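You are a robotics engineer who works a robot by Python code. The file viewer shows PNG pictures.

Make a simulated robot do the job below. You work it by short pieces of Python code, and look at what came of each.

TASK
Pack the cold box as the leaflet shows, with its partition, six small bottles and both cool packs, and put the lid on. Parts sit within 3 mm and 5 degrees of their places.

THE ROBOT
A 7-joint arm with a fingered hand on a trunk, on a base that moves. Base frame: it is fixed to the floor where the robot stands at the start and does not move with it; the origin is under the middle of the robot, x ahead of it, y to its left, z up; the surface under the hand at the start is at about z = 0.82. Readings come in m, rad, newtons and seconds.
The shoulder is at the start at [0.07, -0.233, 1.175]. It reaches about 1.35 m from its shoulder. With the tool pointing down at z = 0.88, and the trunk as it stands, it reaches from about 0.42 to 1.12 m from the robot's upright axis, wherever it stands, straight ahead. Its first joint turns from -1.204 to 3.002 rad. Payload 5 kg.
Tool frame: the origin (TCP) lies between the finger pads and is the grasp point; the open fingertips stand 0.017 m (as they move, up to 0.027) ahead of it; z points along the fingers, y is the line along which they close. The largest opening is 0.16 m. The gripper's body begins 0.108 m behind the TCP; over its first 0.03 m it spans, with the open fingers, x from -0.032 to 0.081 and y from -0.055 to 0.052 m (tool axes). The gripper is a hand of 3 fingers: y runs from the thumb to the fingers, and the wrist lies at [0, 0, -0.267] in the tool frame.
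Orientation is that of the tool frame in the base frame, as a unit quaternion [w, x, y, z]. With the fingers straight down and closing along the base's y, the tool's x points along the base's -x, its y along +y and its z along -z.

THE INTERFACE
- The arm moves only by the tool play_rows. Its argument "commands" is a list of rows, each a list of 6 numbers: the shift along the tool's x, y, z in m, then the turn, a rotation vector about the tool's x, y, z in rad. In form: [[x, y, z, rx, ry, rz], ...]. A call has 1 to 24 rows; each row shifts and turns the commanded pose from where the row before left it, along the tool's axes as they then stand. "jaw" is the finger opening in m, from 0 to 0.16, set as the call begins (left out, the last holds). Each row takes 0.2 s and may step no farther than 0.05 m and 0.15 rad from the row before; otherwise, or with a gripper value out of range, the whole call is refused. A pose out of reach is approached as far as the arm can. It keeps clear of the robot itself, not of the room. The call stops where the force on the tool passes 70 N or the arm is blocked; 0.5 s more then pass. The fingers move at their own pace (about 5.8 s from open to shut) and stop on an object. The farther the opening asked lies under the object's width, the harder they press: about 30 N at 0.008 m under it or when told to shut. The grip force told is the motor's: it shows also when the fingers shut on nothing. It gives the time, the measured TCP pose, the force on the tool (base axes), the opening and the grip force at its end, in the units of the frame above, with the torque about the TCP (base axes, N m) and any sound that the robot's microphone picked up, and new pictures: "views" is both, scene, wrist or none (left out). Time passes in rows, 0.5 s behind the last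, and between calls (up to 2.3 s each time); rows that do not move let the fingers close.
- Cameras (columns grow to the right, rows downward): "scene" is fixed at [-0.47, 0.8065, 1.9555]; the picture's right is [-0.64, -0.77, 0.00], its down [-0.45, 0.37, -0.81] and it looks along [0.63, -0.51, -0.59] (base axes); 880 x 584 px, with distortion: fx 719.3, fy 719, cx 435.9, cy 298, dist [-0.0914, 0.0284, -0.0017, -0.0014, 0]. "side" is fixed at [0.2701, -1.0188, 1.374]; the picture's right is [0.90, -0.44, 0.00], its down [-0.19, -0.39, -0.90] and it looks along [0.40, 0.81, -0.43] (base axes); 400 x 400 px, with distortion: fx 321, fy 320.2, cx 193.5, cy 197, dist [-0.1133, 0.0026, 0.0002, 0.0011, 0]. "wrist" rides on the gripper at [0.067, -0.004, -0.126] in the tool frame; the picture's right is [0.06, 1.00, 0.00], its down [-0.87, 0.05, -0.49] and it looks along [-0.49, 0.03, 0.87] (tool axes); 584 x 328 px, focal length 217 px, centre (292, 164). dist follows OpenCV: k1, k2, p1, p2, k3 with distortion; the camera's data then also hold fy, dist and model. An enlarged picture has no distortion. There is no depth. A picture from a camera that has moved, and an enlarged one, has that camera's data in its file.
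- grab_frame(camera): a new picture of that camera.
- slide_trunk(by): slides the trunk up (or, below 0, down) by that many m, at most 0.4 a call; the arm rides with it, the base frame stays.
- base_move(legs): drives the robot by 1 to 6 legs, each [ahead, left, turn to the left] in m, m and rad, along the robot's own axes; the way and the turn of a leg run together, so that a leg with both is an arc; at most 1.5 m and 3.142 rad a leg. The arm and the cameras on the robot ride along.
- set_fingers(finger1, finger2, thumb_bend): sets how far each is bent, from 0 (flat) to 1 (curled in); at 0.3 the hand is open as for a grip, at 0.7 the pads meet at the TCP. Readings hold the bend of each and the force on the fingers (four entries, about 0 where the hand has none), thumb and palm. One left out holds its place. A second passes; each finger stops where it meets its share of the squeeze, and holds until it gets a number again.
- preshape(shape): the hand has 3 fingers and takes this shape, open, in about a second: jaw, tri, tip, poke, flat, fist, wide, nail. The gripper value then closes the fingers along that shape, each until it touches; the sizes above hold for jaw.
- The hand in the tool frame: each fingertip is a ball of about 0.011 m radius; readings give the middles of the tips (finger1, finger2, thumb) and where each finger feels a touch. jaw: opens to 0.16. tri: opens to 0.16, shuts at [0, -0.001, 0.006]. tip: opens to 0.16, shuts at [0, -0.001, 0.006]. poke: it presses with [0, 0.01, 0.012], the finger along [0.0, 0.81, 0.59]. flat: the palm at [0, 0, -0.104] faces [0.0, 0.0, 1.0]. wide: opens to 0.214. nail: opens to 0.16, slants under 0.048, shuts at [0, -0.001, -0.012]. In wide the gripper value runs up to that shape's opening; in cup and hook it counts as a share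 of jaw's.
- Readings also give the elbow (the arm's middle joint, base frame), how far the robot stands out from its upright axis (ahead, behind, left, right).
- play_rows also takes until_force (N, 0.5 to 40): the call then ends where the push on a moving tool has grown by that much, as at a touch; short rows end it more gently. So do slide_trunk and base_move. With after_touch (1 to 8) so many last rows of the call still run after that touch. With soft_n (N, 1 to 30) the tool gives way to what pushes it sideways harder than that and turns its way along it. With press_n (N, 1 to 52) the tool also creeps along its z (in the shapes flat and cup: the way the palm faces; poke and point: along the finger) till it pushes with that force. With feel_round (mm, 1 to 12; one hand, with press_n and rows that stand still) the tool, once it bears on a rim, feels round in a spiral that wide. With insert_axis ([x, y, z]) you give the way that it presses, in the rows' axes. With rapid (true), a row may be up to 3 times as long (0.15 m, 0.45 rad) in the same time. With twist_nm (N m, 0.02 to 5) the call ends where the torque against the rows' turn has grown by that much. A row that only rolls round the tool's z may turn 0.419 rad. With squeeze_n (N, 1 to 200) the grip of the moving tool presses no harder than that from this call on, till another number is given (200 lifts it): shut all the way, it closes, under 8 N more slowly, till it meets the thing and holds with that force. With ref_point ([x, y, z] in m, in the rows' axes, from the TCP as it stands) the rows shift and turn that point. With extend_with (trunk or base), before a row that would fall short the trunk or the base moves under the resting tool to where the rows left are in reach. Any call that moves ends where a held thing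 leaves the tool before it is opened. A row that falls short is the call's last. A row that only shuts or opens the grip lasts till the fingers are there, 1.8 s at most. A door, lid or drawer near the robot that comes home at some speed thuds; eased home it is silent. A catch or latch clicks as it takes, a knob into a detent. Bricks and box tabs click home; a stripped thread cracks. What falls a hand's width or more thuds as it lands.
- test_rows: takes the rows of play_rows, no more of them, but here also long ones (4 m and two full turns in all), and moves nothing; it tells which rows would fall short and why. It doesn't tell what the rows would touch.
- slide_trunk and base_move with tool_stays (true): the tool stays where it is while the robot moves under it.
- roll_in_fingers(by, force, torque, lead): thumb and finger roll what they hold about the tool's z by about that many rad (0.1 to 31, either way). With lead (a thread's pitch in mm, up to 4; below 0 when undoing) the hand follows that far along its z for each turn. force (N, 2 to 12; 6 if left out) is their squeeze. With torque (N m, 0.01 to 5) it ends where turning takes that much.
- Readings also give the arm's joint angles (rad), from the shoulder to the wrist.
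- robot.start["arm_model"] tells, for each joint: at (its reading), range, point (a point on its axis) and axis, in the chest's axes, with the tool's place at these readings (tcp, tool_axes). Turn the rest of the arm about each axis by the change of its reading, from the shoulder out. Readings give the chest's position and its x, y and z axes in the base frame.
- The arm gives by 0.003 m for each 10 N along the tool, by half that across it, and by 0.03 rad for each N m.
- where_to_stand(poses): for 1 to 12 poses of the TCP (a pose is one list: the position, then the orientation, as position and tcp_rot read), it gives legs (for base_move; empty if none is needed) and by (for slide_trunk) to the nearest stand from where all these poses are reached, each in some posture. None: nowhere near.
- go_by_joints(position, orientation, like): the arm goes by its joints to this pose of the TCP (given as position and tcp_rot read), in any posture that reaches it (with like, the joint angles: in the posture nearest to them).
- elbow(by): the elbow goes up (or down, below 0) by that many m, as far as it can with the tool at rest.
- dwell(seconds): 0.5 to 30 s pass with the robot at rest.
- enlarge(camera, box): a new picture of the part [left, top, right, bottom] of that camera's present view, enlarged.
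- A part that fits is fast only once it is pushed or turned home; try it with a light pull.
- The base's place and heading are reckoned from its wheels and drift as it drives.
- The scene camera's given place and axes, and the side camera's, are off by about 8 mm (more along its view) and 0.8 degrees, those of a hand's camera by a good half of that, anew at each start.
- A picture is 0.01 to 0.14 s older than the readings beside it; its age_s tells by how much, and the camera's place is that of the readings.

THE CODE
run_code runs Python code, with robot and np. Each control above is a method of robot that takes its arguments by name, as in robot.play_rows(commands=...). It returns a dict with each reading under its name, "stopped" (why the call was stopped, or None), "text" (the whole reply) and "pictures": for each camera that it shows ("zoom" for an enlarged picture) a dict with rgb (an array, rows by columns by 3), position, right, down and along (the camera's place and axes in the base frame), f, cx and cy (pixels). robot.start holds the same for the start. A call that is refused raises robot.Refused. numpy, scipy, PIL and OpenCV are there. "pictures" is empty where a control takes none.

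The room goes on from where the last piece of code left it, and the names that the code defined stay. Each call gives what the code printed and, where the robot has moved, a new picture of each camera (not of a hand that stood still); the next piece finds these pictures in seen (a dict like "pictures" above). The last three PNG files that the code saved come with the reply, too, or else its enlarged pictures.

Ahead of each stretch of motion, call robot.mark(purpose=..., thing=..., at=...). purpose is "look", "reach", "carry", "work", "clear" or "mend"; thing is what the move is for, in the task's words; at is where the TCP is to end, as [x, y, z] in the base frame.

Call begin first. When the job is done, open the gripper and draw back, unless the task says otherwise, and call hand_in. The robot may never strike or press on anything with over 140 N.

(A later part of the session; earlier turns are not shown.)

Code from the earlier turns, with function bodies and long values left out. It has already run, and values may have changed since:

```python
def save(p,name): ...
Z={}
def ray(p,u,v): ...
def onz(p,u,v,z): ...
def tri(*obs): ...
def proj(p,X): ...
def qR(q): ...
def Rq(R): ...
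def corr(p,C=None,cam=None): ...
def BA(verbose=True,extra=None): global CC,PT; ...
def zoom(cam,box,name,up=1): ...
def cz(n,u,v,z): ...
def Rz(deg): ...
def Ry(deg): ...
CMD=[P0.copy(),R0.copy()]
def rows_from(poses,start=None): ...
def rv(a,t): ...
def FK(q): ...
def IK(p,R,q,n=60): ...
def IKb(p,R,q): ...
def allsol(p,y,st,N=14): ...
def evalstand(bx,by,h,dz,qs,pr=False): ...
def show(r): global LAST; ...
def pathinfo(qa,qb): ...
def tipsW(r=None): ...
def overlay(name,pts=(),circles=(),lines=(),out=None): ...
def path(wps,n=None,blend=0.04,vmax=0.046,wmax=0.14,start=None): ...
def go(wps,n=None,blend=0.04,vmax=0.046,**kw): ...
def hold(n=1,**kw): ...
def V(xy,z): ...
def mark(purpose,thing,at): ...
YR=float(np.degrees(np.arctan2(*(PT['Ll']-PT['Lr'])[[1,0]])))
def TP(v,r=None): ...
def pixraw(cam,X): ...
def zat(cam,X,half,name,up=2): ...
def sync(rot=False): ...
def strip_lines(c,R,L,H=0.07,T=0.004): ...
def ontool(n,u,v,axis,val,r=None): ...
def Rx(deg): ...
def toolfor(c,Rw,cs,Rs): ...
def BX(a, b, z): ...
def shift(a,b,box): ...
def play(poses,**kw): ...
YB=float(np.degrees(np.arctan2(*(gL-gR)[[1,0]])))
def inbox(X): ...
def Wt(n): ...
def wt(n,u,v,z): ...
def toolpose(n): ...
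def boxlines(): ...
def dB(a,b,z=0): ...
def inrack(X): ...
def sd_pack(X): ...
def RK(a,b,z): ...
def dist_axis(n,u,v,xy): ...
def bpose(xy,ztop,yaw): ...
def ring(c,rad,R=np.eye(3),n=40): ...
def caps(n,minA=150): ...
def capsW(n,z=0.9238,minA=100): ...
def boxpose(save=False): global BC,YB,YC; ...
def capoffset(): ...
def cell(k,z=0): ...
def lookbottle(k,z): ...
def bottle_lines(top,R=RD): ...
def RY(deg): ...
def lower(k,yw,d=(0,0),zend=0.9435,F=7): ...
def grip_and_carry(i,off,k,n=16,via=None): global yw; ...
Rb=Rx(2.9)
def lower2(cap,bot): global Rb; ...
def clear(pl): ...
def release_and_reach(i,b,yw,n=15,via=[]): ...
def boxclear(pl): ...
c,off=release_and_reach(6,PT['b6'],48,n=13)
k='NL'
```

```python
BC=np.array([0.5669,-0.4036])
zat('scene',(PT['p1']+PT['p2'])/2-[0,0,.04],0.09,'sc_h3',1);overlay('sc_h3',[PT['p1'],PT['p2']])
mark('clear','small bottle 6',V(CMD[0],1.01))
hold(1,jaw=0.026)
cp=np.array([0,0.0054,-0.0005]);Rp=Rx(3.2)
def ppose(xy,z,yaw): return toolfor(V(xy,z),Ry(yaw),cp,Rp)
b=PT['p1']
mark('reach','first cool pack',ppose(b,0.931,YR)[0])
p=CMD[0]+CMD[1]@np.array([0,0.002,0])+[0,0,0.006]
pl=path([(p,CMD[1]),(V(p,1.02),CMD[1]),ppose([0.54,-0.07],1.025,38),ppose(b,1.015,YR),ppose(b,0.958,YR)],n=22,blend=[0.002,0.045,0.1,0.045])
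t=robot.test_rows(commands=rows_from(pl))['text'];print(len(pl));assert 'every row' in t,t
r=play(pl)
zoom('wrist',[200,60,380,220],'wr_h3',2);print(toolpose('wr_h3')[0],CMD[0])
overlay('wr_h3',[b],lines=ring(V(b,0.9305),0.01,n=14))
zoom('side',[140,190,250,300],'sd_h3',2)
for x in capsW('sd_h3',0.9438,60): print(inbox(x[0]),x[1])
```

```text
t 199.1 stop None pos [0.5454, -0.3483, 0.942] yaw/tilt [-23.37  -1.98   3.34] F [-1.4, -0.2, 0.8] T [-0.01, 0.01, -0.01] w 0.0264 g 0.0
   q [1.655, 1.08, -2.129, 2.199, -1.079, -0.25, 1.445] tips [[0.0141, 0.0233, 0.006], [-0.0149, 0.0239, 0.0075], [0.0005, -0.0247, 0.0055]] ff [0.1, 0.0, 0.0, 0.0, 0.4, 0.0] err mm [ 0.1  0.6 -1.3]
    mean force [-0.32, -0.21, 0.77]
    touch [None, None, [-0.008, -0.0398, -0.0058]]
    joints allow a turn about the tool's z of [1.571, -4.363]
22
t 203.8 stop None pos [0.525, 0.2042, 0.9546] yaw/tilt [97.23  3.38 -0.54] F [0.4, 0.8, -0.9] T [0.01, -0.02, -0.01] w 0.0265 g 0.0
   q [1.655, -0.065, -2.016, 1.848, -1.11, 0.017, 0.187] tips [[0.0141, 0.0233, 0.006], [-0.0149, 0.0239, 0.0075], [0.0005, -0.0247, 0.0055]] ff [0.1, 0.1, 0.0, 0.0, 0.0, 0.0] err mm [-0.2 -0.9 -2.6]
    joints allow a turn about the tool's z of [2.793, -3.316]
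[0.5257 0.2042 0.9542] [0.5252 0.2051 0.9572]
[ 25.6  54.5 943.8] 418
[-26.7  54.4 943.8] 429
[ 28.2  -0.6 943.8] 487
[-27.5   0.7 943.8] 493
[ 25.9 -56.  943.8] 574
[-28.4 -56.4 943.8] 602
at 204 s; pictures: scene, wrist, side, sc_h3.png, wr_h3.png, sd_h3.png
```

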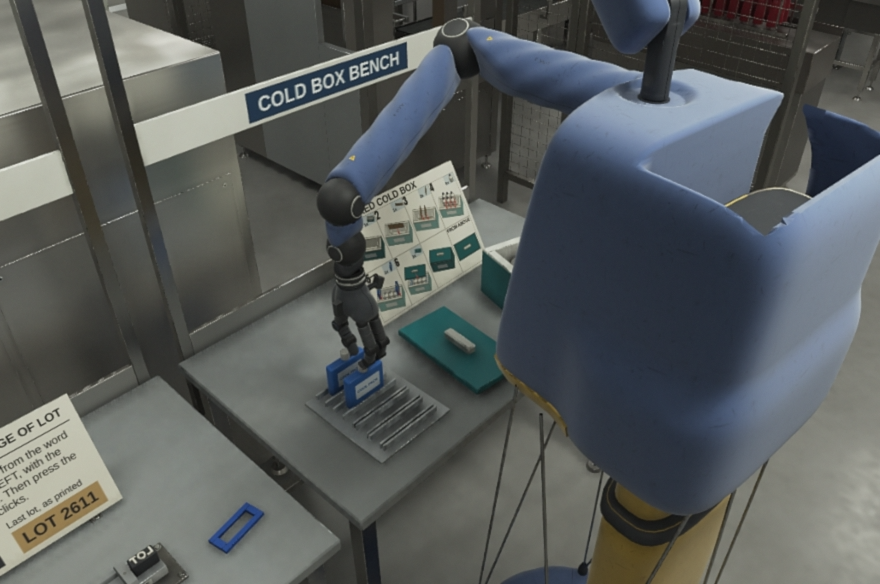

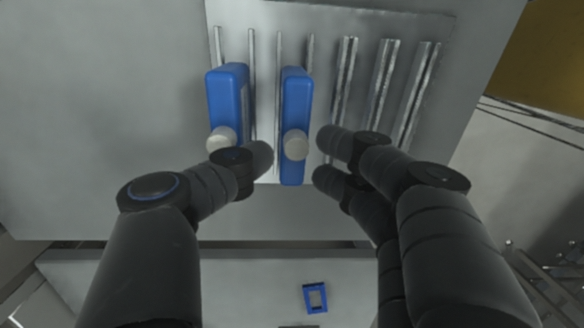

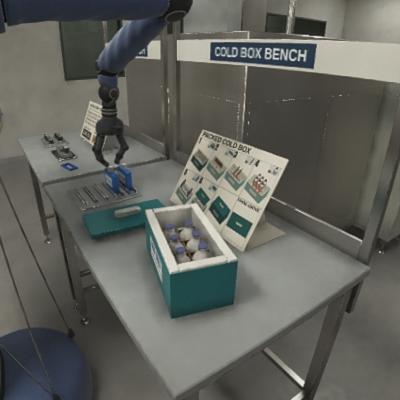

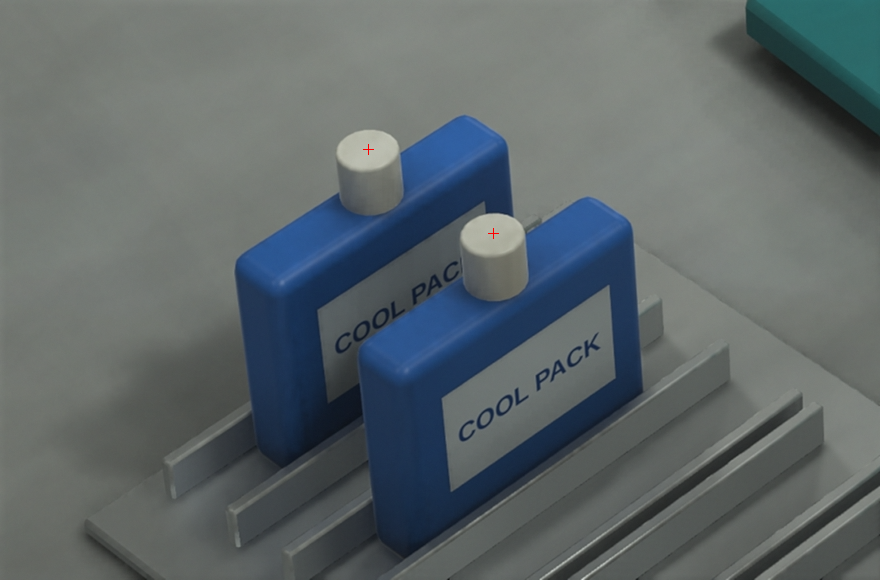

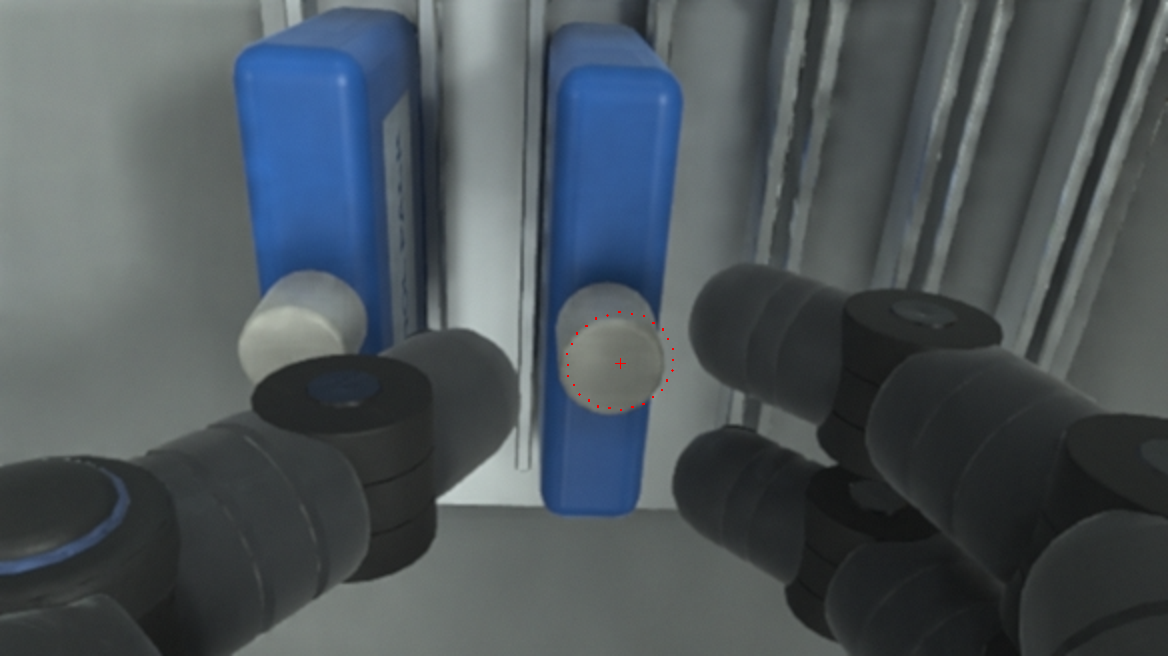

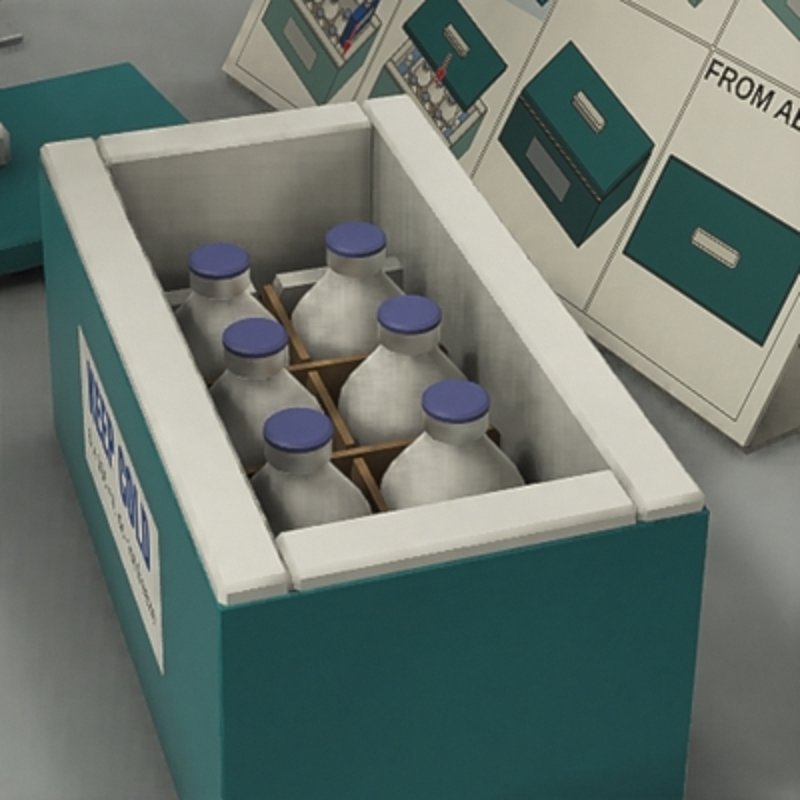

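```python
CMD[0]=CMD[0]+[0,-0.0006,-0.0026];CMD[1]=Rx(-0.15)@CMD[1]
tp,R=toolpose('wr_h3');c=cz('wr_h3',611,367,0.9305);off=(c-(tp+R@cp))[:2];print(c,off)
def grip_pack(off,nm,sgn):
    p=CMD[0]+[off[0]*0.8,off[1]*0.8,-0.004];R=Ry(YR)@Rp.T
    go([(p,R),(V(p,0.9305),R)],n=5,blend=0.002,jaw=0.030)
    r=hold(3,jaw=0.0,squeeze_n=20)
    zoom('wrist',[200,40,380,220],'wr_g',2)
    assert min(r['finger forces'][:2])>2 and r['gripper_width']>0.002
    mark('carry',nm,ppose(BX(0,sgn*0.1061,0),0.972,YB+90)[0])
    go([(V(p,0.99),R),(V(p+[0,-0.015,0],1.045),R)],n=8,blend=0.025)
    zat('side',TP([0,0,0.04]),0.1,'sd_h3',2)
    zoom('wrist',[200,40,380,220],'wr_h3',2)
    zat('scene',TP([0,0,0.04]),0.08,'sc_h3',1)
    tp,R=toolpose('wr_h3')
    for n in ['sd_h3','wr_h3','sc_h3']: overlay(n,lines=pack_lines(tp+R@cp,R@Rp))
def pack_lines(c,R): return ring(c,0.01,R,12)+strip_lines(c+R@[0,0,0.02],R,0.1,0.085,0.025)
grip_pack(off,'first cool pack',-1)
```

```text
[0.5215 0.2055 0.9305] [0.0011 0.002 ]
t 205.2 stop None pos [0.5268, 0.2059, 0.9311] yaw/tilt [97.38  3.16 -0.12] F [-0.5, 0.3, 0.5] T [0.03, 0.0, -0.01] w 0.0299 g 0.1
   q [1.625, -0.068, -2.037, 1.827, -1.091, -0.014, 0.168] tips [[0.0147, 0.0251, 0.0066], [-0.0152, 0.0263, 0.0069], [-0.0001, -0.0281, 0.0053]] ff [0.0, 0.0, 0.0, 0.0, 0.2, 0.1] err mm [ 0.7 -0.1  0.6]
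    joints allow a turn about the tool's z of [2.967, -3.316]
t 207.0 stop None pos [0.5269, 0.2059, 0.9306] yaw/tilt [97.38  3.16 -0.12] F [-0.1, 0.3, 0.3] T [-0.02, 0.01, 0.03] w 0.0067 g 13.8
   q [1.623, -0.068, -2.037, 1.827, -1.091, -0.014, 0.168] tips [[0.0152, 0.0096, 0.0061], [-0.0157, 0.014, 0.0069], [0.0003, -0.0163, 0.0054]] ff [5.2, 7.8, 0.0, 0.0, 12.6, 0.1] err mm [ 0.8 -0.1  0.1]
    mean force [-0.23, 0.02, 0.17]
    touch [[0.0072, 0.0074, 0.0063], [-0.0093, 0.0082, 0.0063], [-0.0019, -0.0071, 0.0046]]
    joints allow a turn about the tool's z of [2.967, -3.316]
t 209.8 stop None pos [0.5267, 0.19, 1.046] yaw/tilt [97.38  3.16 -0.12] F [0.3, 0.4, -1.4] T [-0.01, -0.02, -0.01] w 0.0048 g 20.1
   q [1.761, -0.005, -1.916, 1.946, -1.166, 0.101, 0.23] tips [[0.0152, 0.0096, 0.0061], [-0.0157, 0.014, 0.0069], [0.0005, -0.0149, 0.0046]] ff [7.1, 11.1, 0.1, 0.0, 18.0, 0.0] err mm [ 0.6 -1.   1. ]
    touch [[0.0083, 0.0061, 0.0065], [-0.0091, 0.009, 0.0063], [-0.001, -0.0062, 0.0047]]
    joints allow a turn about the tool's z of [2.793, -3.316]
at 210 s; pictures: scene, wrist, side, sd_h3.png, wr_h3.png, sc_h3.png
```

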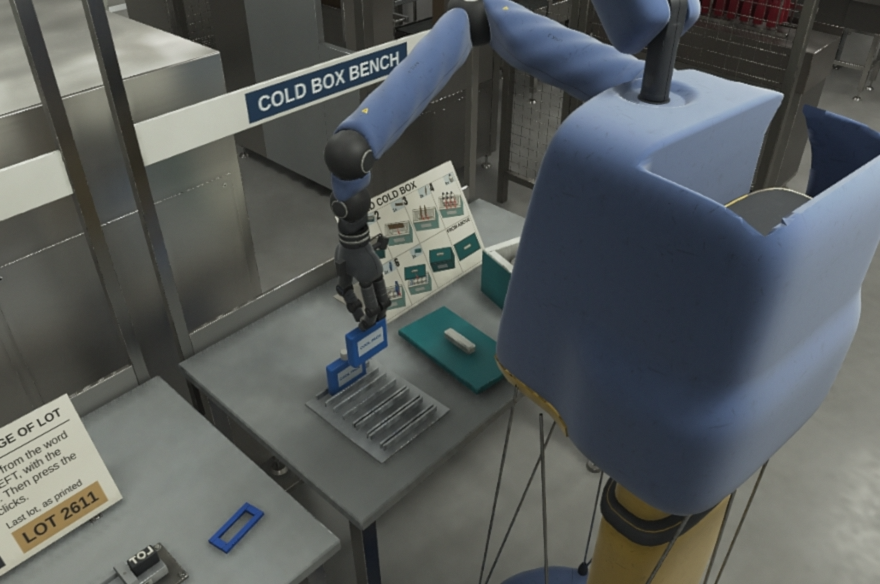

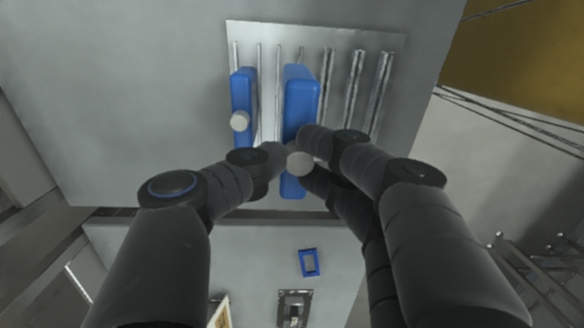

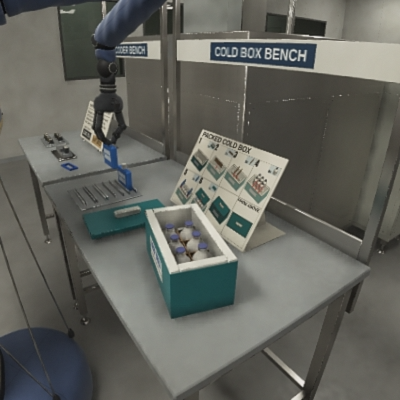

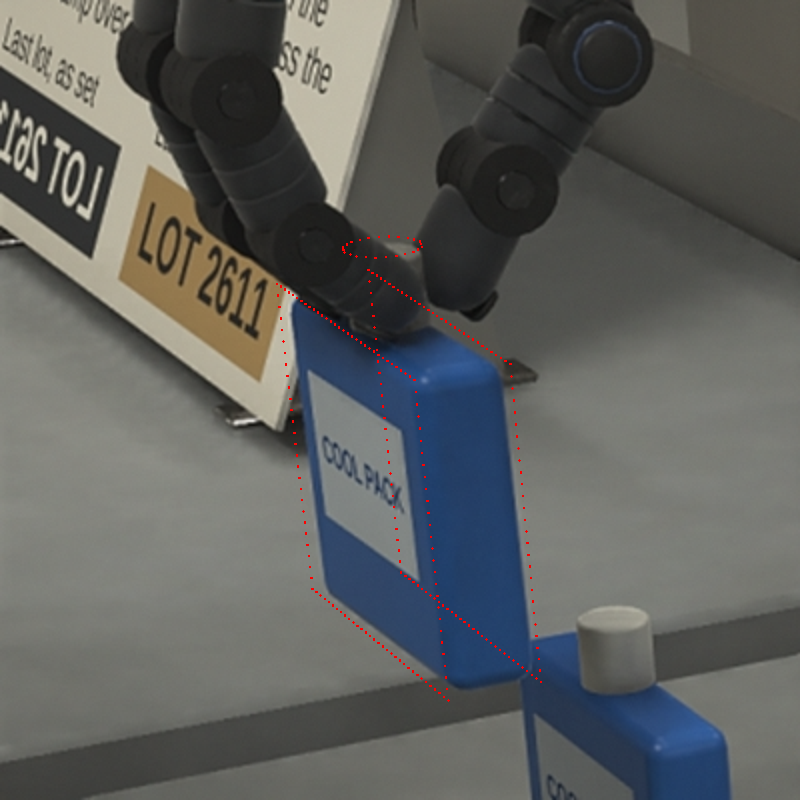

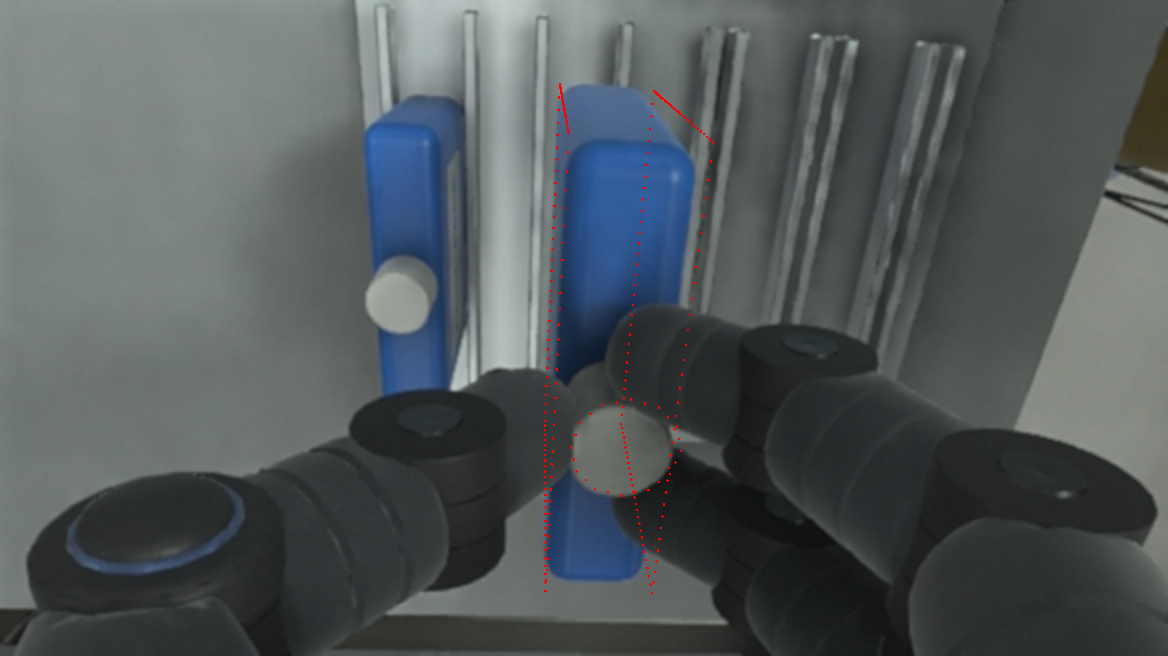

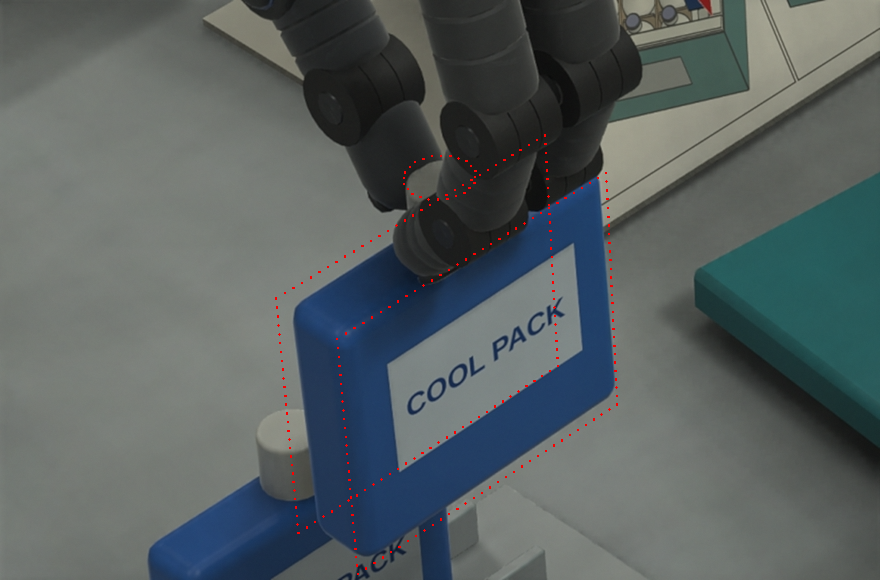

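```python
cp0,Rp0=cp.copy(),Rp.copy()
cp=np.array([0,0.0047,-0.0005]);Rp=Rx(3.1)@Rz(-0.6)
def pocket(sgn,z=0): return BX(0,sgn*0.1061,z)
def pocketlines():
    L=[]
    for s in (-1,1): L.append((BX(-.054,s*.0921,.9102),BX(.054,s*.0921,.9102)))
    return L+boxlines()
def lookpack(sgn,z):
    zoom('wrist',[210,40,380,215],'wr_h3',2);print(toolpose('wr_h3')[0],CMD[0])
    zat('side',pocket(sgn,z-0.06),0.09,'sd_h3',2)
    for n in ['sd_h3','wr_h3']: overlay(n,lines=pack_lines(pocket(sgn,z),Ry(YB+90))+pocketlines())
def pack_lines(c,R): return ring(c,0.01,R,12)+strip_lines(c+R@[0,0,0.024],R,0.098,0.077,0.024)
sgn=-1
pl=path([ppose([0.56,-0.12],1.09,132),ppose(pocket(sgn),1.088,YB+90),ppose(pocket(sgn),1.069,YB+90)],n=23,blend=[0.15,0.015])
t=robot.test_rows(commands=rows_from(pl))['text'];print(len(pl),t)
if 'every row' in t:
    r=play(pl);lookpack(sgn,1.069)
```

```text
23 every row is in reach
fingertips at the last pose, as now bent (base frame): [[0.565, -0.517, 1.062], [0.535, -0.517, 1.061], [0.554, -0.49, 1.062]]
t 215.4 stop None pos [0.5504, -0.5048, 1.0678] yaw/tilt [170.83   0.6   -3.17] F [-0.2, 0.4, -2.0] T [0.0, 0.0, 0.02] w 0.0044 g 20.4
   q [2.135, 1.25, -2.36, 2.166, -1.321, -0.031, -2.133] tips [[0.0152, 0.0096, 0.0061], [-0.0157, 0.014, 0.0069], [0.0005, -0.0149, 0.0046]] ff [6.9, 11.7, 0.1, 0.0, 18.3, 0.1] err mm [-1.7 -0.9 -0.4]
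    touch [[0.0084, 0.0065, 0.0062], [-0.0095, 0.0095, 0.0074], [-0.0015, -0.0061, 0.0053]]
    joints allow a turn about the tool's z of [5.061, -0.873]
[ 0.551  -0.5056  1.0686] [ 0.5521 -0.5039  1.0682]
at 215 s; pictures: scene, wrist, side, sd_h3.png, wr_h3.png
```

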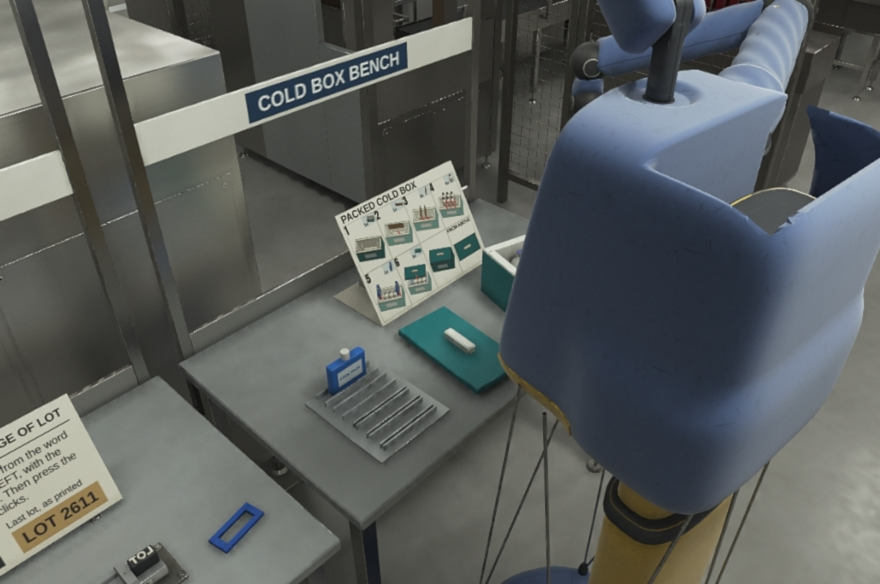

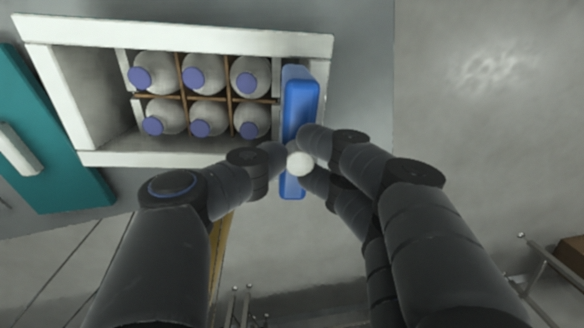

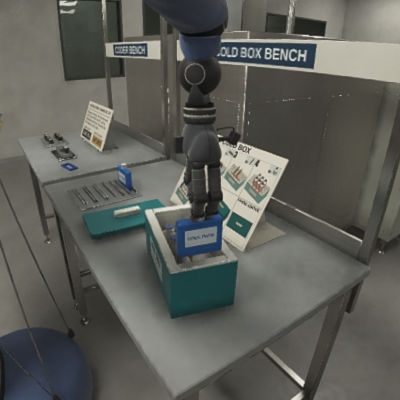

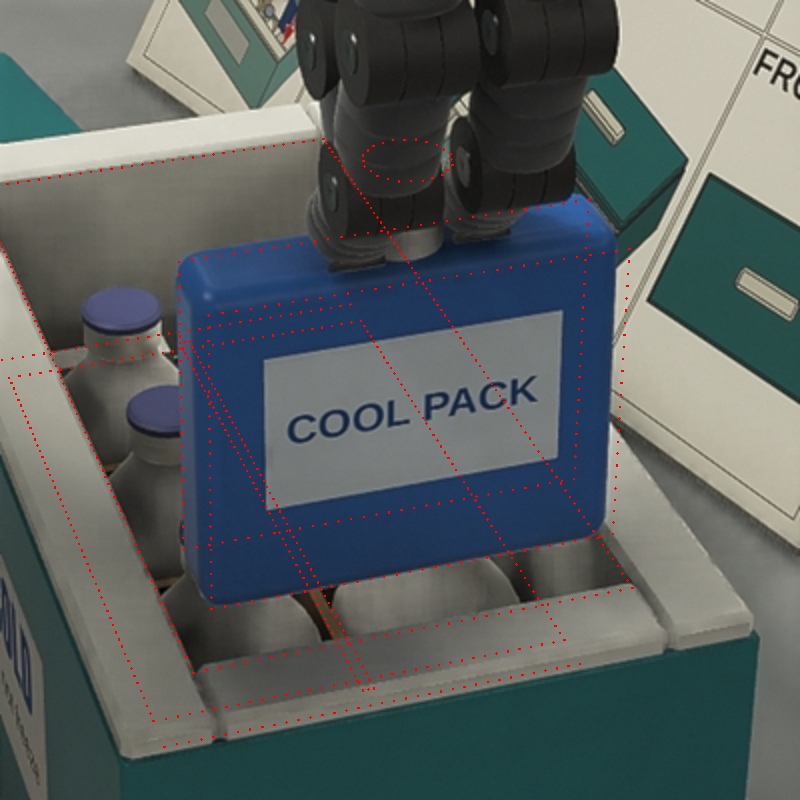

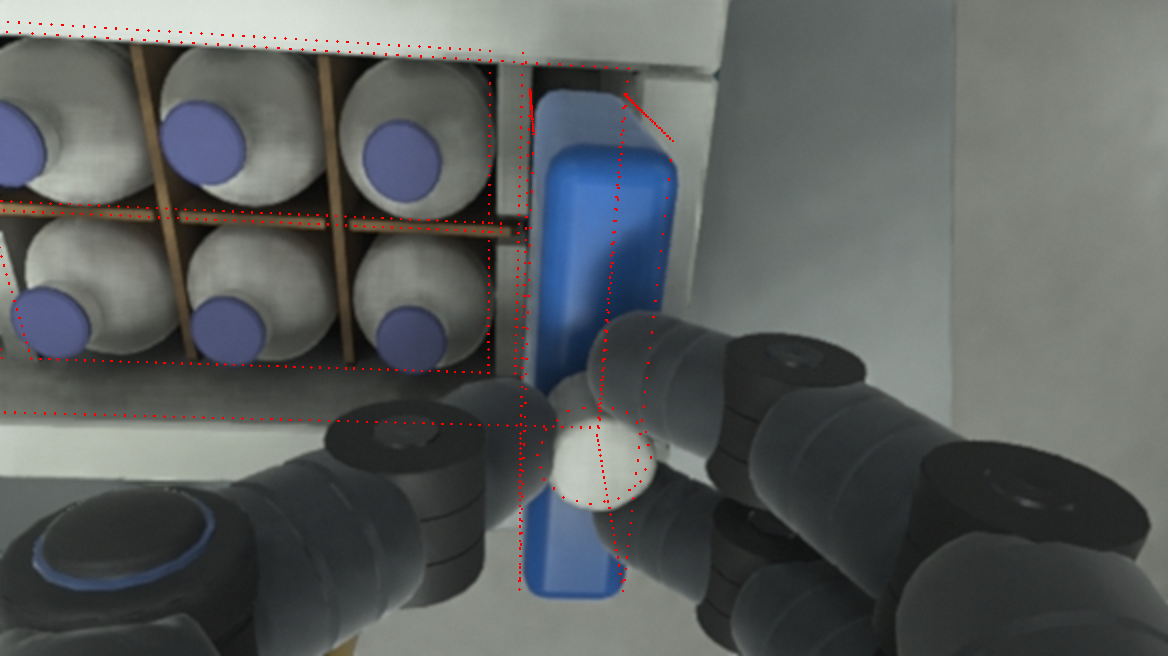

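```python
def lowerpack(d,dyaw=0,zend=0.974):
    p=CMD[0]+dB(*d);R=Rz(dyaw)@CMD[1]
    zs=np.linspace(p[2]-0.004,zend+0.002,19)
    pl=[((CMD[0]+p)/2-[0,0,.0015],R)]+[(V(p,z),R) for z in zs]+[(V(p,zend),R)]
    return play(pl,until_force=5)
r=lowerpack((1.4,-0.2),0.2,0.9735)
lookpack(sgn,0.9745);boxpose()
```

```text
t 219.9 stop None pos [0.5525, -0.5038, 0.9739] yaw/tilt [170.95   0.46  -2.95] F [0.1, -0.1, -1.8] T [-0.06, 0.03, 0.03] w 0.0043 g 19.8
   q [1.805, 1.253, -2.19, 2.093, -1.23, -0.168, -2.185] tips [[0.0152, 0.0096, 0.0061], [-0.0157, 0.014, 0.0069], [0.0005, -0.0149, 0.0046]] ff [7.5, 11.5, 0.0, 0.0, 17.8, 0.1] err mm [-0.9  0.5  0.4]
    touch [[0.0085, 0.0072, 0.0055], [-0.0089, 0.009, 0.0072], [-0.0009, -0.0066, 0.0046]]
    joints allow a turn about the tool's z of [5.236, -0.698]
[ 0.5532 -0.5036  0.9721] [ 0.5534 -0.5043  0.9735]
box [ 0.567  -0.4033] 81.56 n 4 res 1.6
at 220 s; pictures: scene, wrist, side, sd_h3.png, wr_h3.png
```

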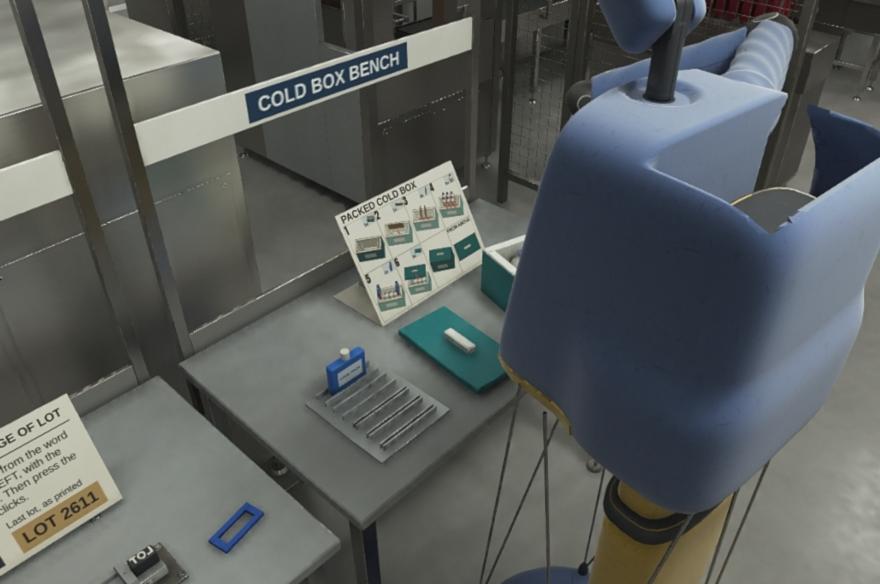

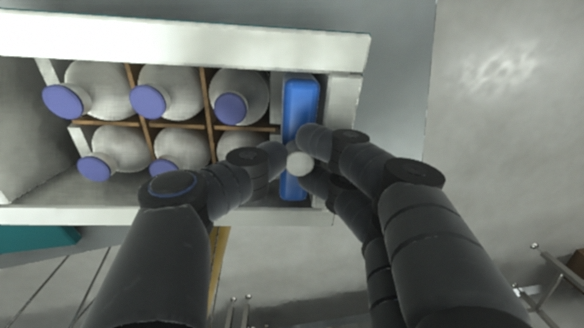

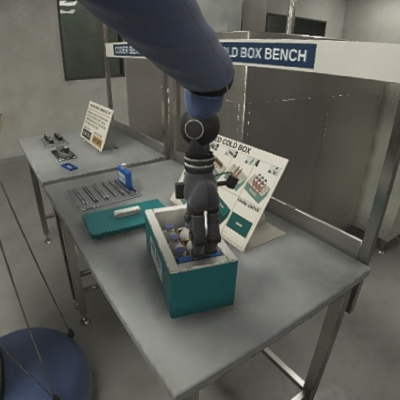

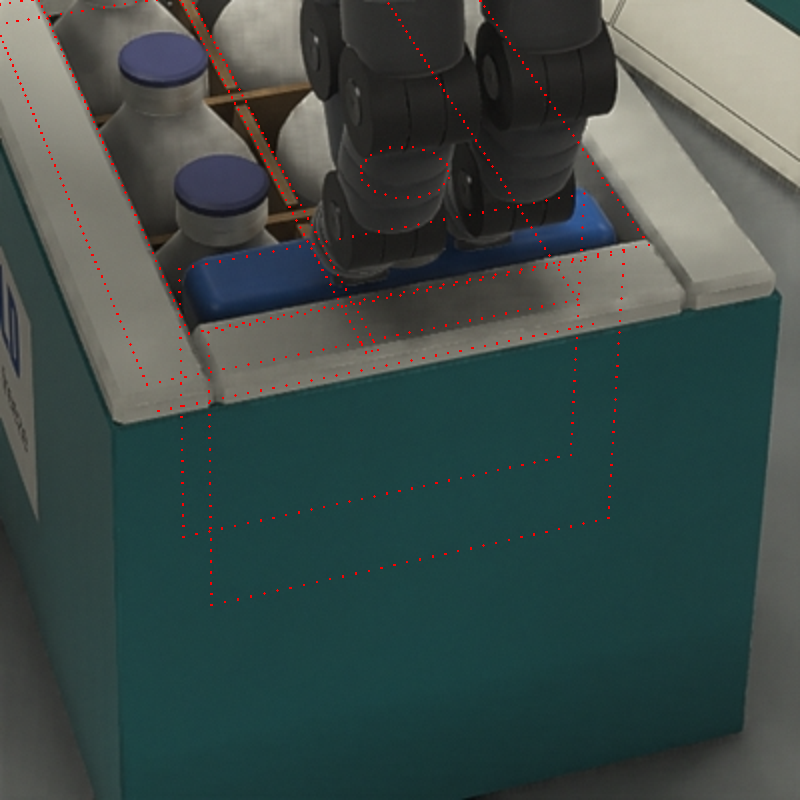

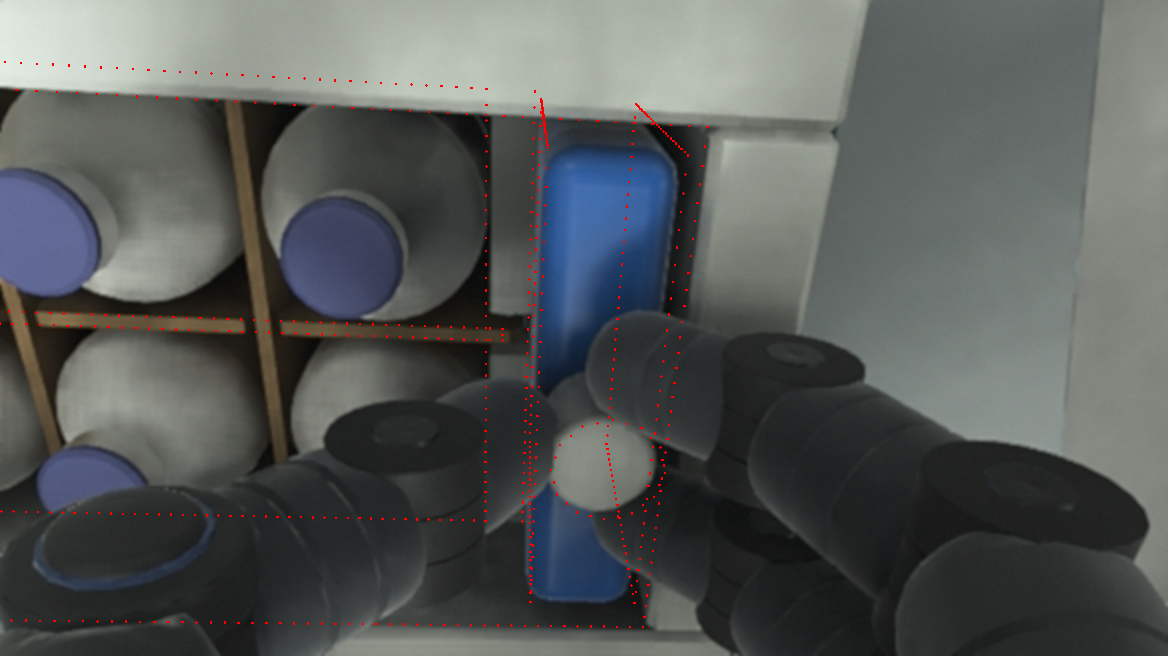

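```python
mark('clear','first cool pack',V(CMD[0],1.02))
r=hold(1,jaw=0.022)
lookpack(sgn,0.9445);boxpose()
```

```text
t 221.1 stop None pos [0.5516, -0.503, 0.9722] yaw/tilt [170.95   0.35  -2.96] F [-0.3, -0.2, 1.5] T [0.02, 0.02, 0.01] w 0.0241 g 0.0
   q [1.805, 1.255, -2.19, 2.094, -1.23, -0.168, -2.185] tips [[0.0143, 0.0212, 0.006], [-0.0154, 0.0213, 0.0067], [0.0003, -0.0243, 0.0038]] ff [0.3, 1.0, 0.0, 0.0, 0.0, 0.0] err mm [-1.8  1.3 -1.3]
    mean force [-0.03, 0.0, -0.79]
    touch [[0.0212, 0.019, 0.0183], [-0.0093, 0.0191, 0.018], None]
    joints allow a turn about the tool's z of [5.236, -0.698]
[ 0.5531 -0.5031  0.9742] [ 0.5534 -0.5043  0.9735]
box [ 0.5669 -0.4033] 81.56 n 4 res 1.6
at 221 s; pictures: scene, wrist, side, sd_h3.png, wr_h3.png
```

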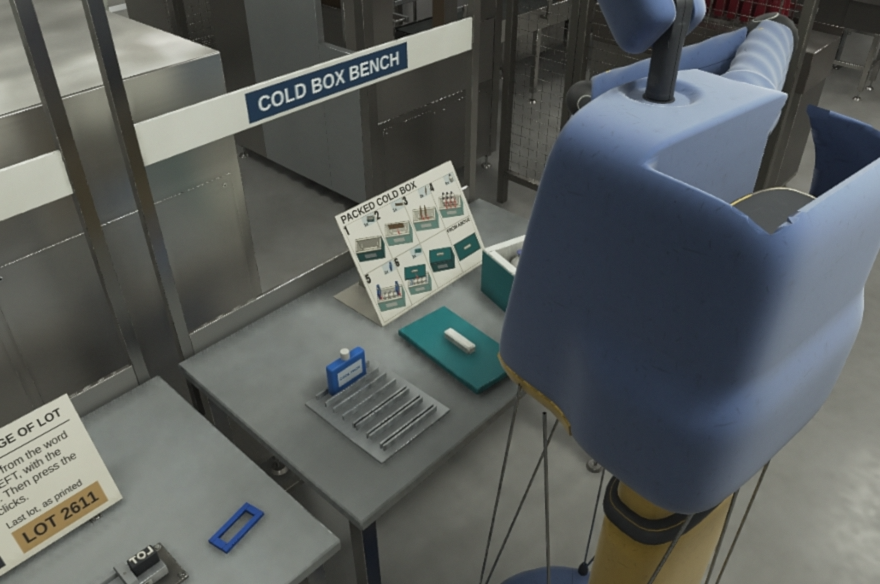

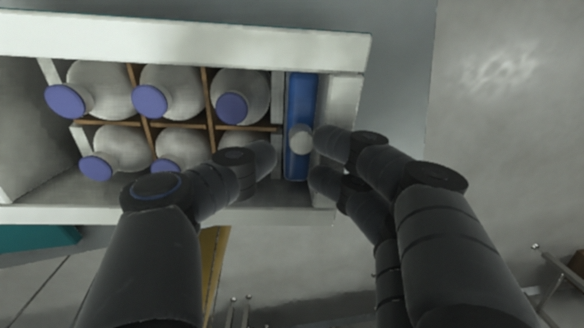

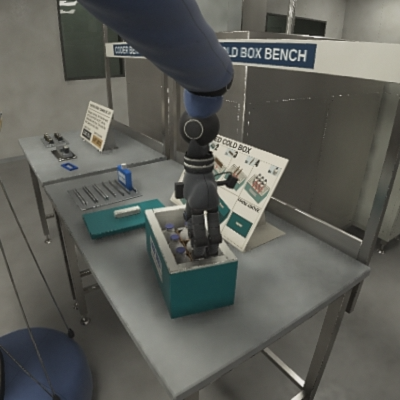

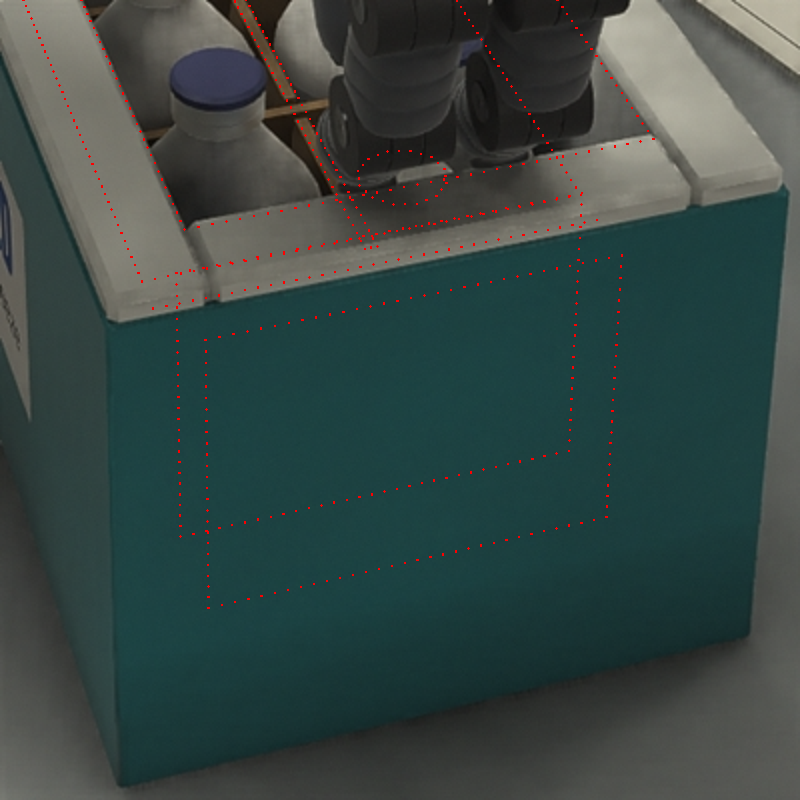

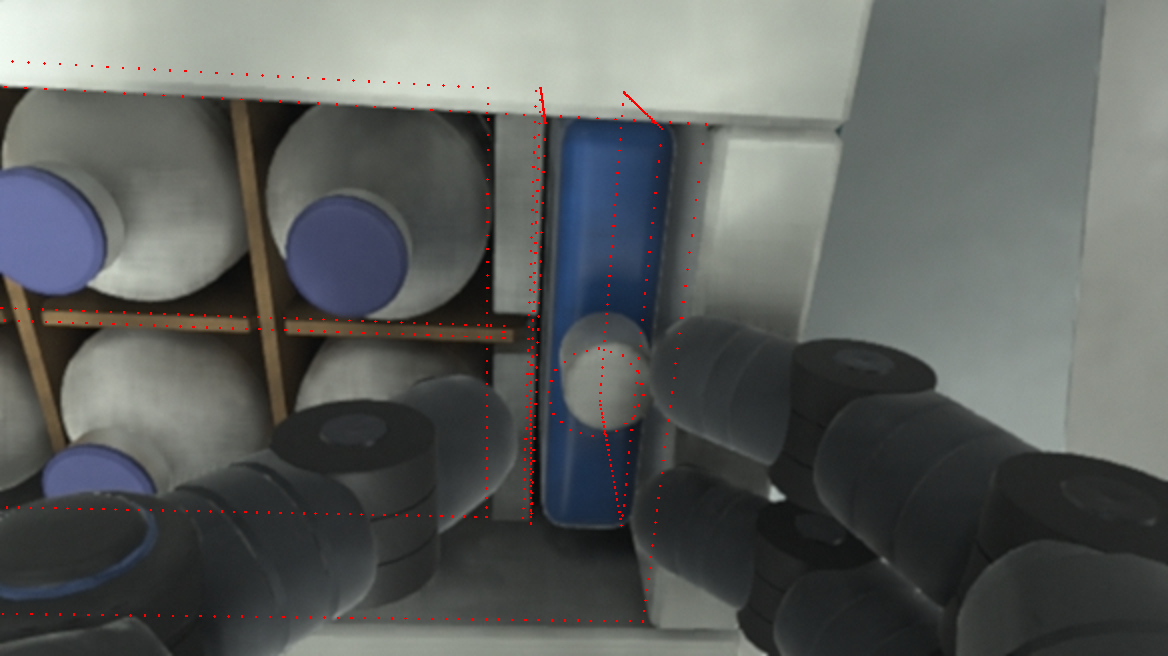

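```python
BC=np.array([0.5669,-0.4036]);print(inbox(cz('wr_h3',606,386,0.9442)))
cp,Rp=np.array([0,0.0048,-0.0005]),Rp0.copy()
b=PT['p2']+[0.001,0.001,0]
mark('reach','second cool pack',ppose(b,0.931,YR)[0])
pl=path([(V(CMD[0],1.03),CMD[1]),ppose([0.57,-0.15],1.025,135),ppose(b,1.015,YR),ppose(b,0.958,YR)],n=21,blend=[0.04,0.1,0.045])
t=robot.test_rows(commands=rows_from(pl))['text'];print(len(pl),clear(pl));assert 'every row' in t,t
r=play(pl,jaw=0.030)
zoom('wrist',[200,60,380,220],'wr_h3',2);print(toolpose('wr_h3')[0],CMD[0])
overlay('wr_h3',[PT['p2']],lines=ring(V(PT['p2'],0.9305),0.01,n=14));print(proj(corr(Z['wr_h3']),PT['p2'])*2)
```

```text
[   1.8 -107.7  944.2]
21 (167, 283)
t 226.5 stop None pos [0.5833, 0.2138, 0.9587] yaw/tilt [97.22  3.07 -0.19] F [0.1, 0.0, 0.1] T [0.04, 0.01, -0.04] w 0.0327 g 0.2
   q [1.618, -0.04, -1.962, 1.728, -1.171, 0.038, 0.061] tips [[0.0155, 0.0264, 0.0056], [-0.0147, 0.0259, 0.0056], [-0.0002, -0.0269, 0.0049]] ff [0.0, 0.0, 0.1, 0.0, 0.0, 0.0] err mm [0.6 0.4 1.5]
    joints allow a turn about the tool's z of [2.967, -3.316]
[0.5825 0.2141 0.959 ] [0.5827 0.2134 0.9572]
[620.7516 339.6774]
at 227 s; pictures: scene, wrist, side, wr_h3.png
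```

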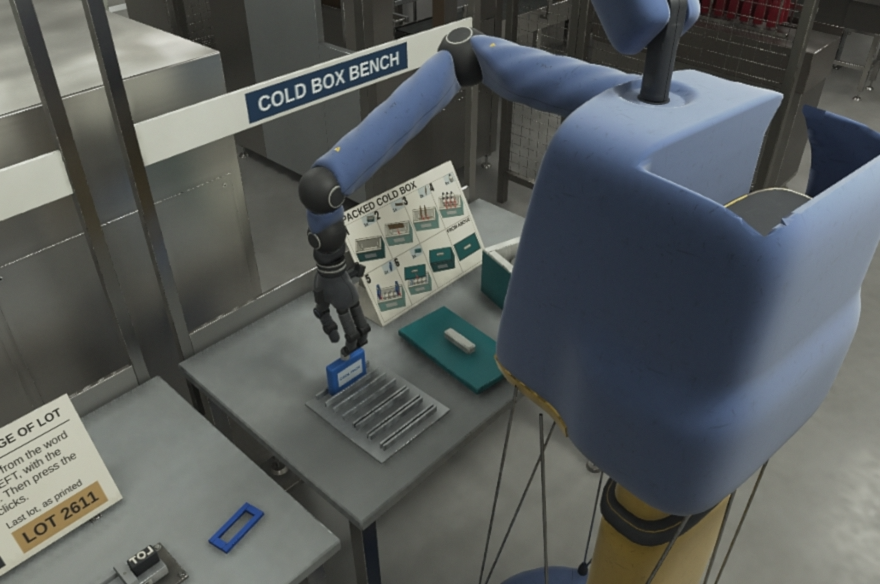

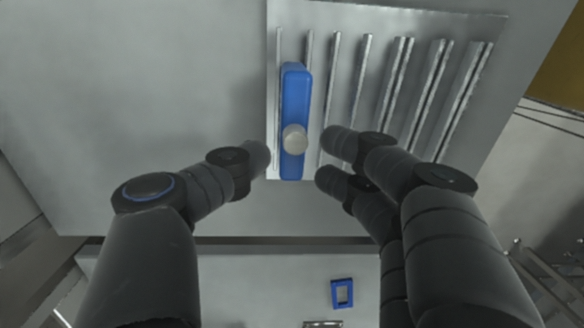

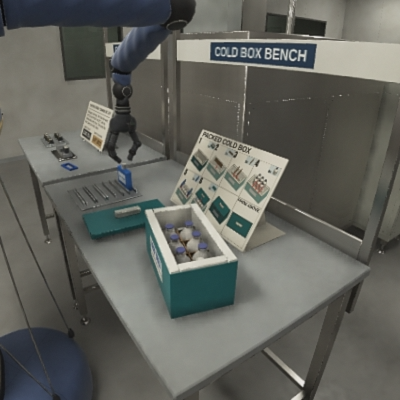

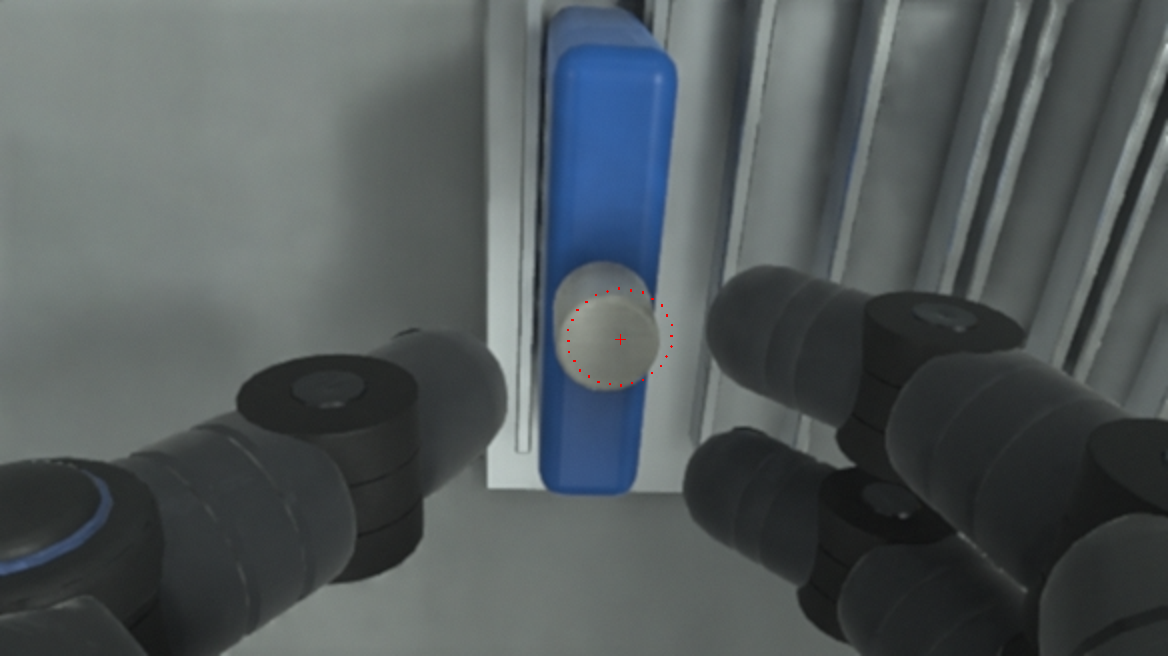

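```python
CMD[0]=CMD[0]+[0,0,0.0012]
tp,R=toolpose('wr_h3');c=cz('wr_h3',607,343,0.9305);off=(c-(tp+R@cp))[:2];print(c,off)
p=CMD[0]+[off[0]*0.6,off[1]*0.9,-0.004];R=Ry(YR)@Rp.T
go([(p,R),(V(p,0.9305),R)],n=5,blend=0.002)
r=hold(3,jaw=0.0,squeeze_n=20)
assert min(r['finger forces'][:2])>2 and r['gripper_width']>0.002
sgn=1;cp=np.array([0,0.0047,-0.0005]);Rp=Rx(3.1)@Rz(-0.3)
mark('carry','second cool pack',ppose(pocket(sgn),0.975,YB+90)[0])
pl=path([(V(p,1.03),R),ppose([0.585,-0.03],1.092,132),ppose(pocket(sgn),1.088,YB+90),ppose(pocket(sgn),1.069,YB+90)],n=24,blend=[0.05,0.12,0.015])
t=robot.test_rows(commands=rows_from(pl))['text'];print(len(pl),clear(pl));assert 'every row' in t,t
r=play(pl);lookpack(sgn,1.069)
zat('scene',pocket(sgn,1.0),0.08,'sc_h3',1);overlay('sc_h3',lines=pack_lines(pocket(sgn,1.069),Ry(YB+90))+pocketlines())
```

```text
[0.5793 0.2131 0.9305] [ 0.0016 -0.0005]
t 228.0 stop None pos [0.5834, 0.2129, 0.93] yaw/tilt [97.22  3.23 -0.2 ] F [-0.3, 0.2, -0.7] T [0.0, -0.02, -0.01] w 0.0327 g 0.1
   q [1.583, -0.047, -1.984, 1.7, -1.154, 0.012, 0.038] tips [[0.0155, 0.0264, 0.0056], [-0.0147, 0.0259, 0.0056], [-0.0002, -0.0269, 0.0049]] ff [0.1, 0.0, 0.0, 0.0, 0.0, 0.0] err mm [-0.2 -0.1 -0.5]
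    joints allow a turn about the tool's z of [2.967, -3.316]
t 230.3 stop None pos [0.5834, 0.2128, 0.9297] yaw/tilt [97.22  3.23 -0.2 ] F [-0.4, -0.5, -1.7] T [0.04, 0.0, 0.05] w 0.0084 g 17.0
   q [1.583, -0.045, -1.984, 1.7, -1.154, 0.012, 0.038] tips [[0.015, 0.0129, 0.0049], [-0.0153, 0.0147, 0.0066], [0.0003, -0.0147, 0.0032]] ff [5.4, 7.5, 0.1, 0.0, 13.2, 0.0] err mm [-0.2 -0.2 -0.8]
    mean force [0.08, -0.03, 0.15]
    touch [[0.0082, 0.0088, 0.006], [-0.008, 0.0093, 0.0064], [-0.0005, -0.0054, 0.0047]]
    joints allow a turn about the tool's z of [2.967, -3.316]
24 (187, 282)
t 236.2 stop None pos [0.5829, -0.294, 1.0659] yaw/tilt [171.29   0.47  -3.18] F [0.8, 0.5, -1.9] T [0.01, -0.01, -0.02] w 0.0085 g 20.4
   q [1.965, 0.843, -2.21, 2.238, -1.206, -0.009, -1.676] tips [[0.0147, 0.0119, 0.0051], [-0.0153, 0.0141, 0.0055], [0.0, -0.0144, 0.0046]] ff [7.0, 9.4, 0.0, 0.0, 16.4, 0.1] err mm [-0.3  0.  -2.3]
    touch [[0.0075, 0.0088, 0.0048], [-0.0089, 0.0096, 0.0067], [-0.0012, -0.0064, 0.0045]]
    joints allow a turn about the tool's z of [4.712, -1.222]
[ 0.5839 -0.2938  1.0665] [ 0.5832 -0.294   1.0682]
at 236 s; pictures: scene, wrist, side, sd_h3.png, wr_h3.png, sc_h3.png
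```

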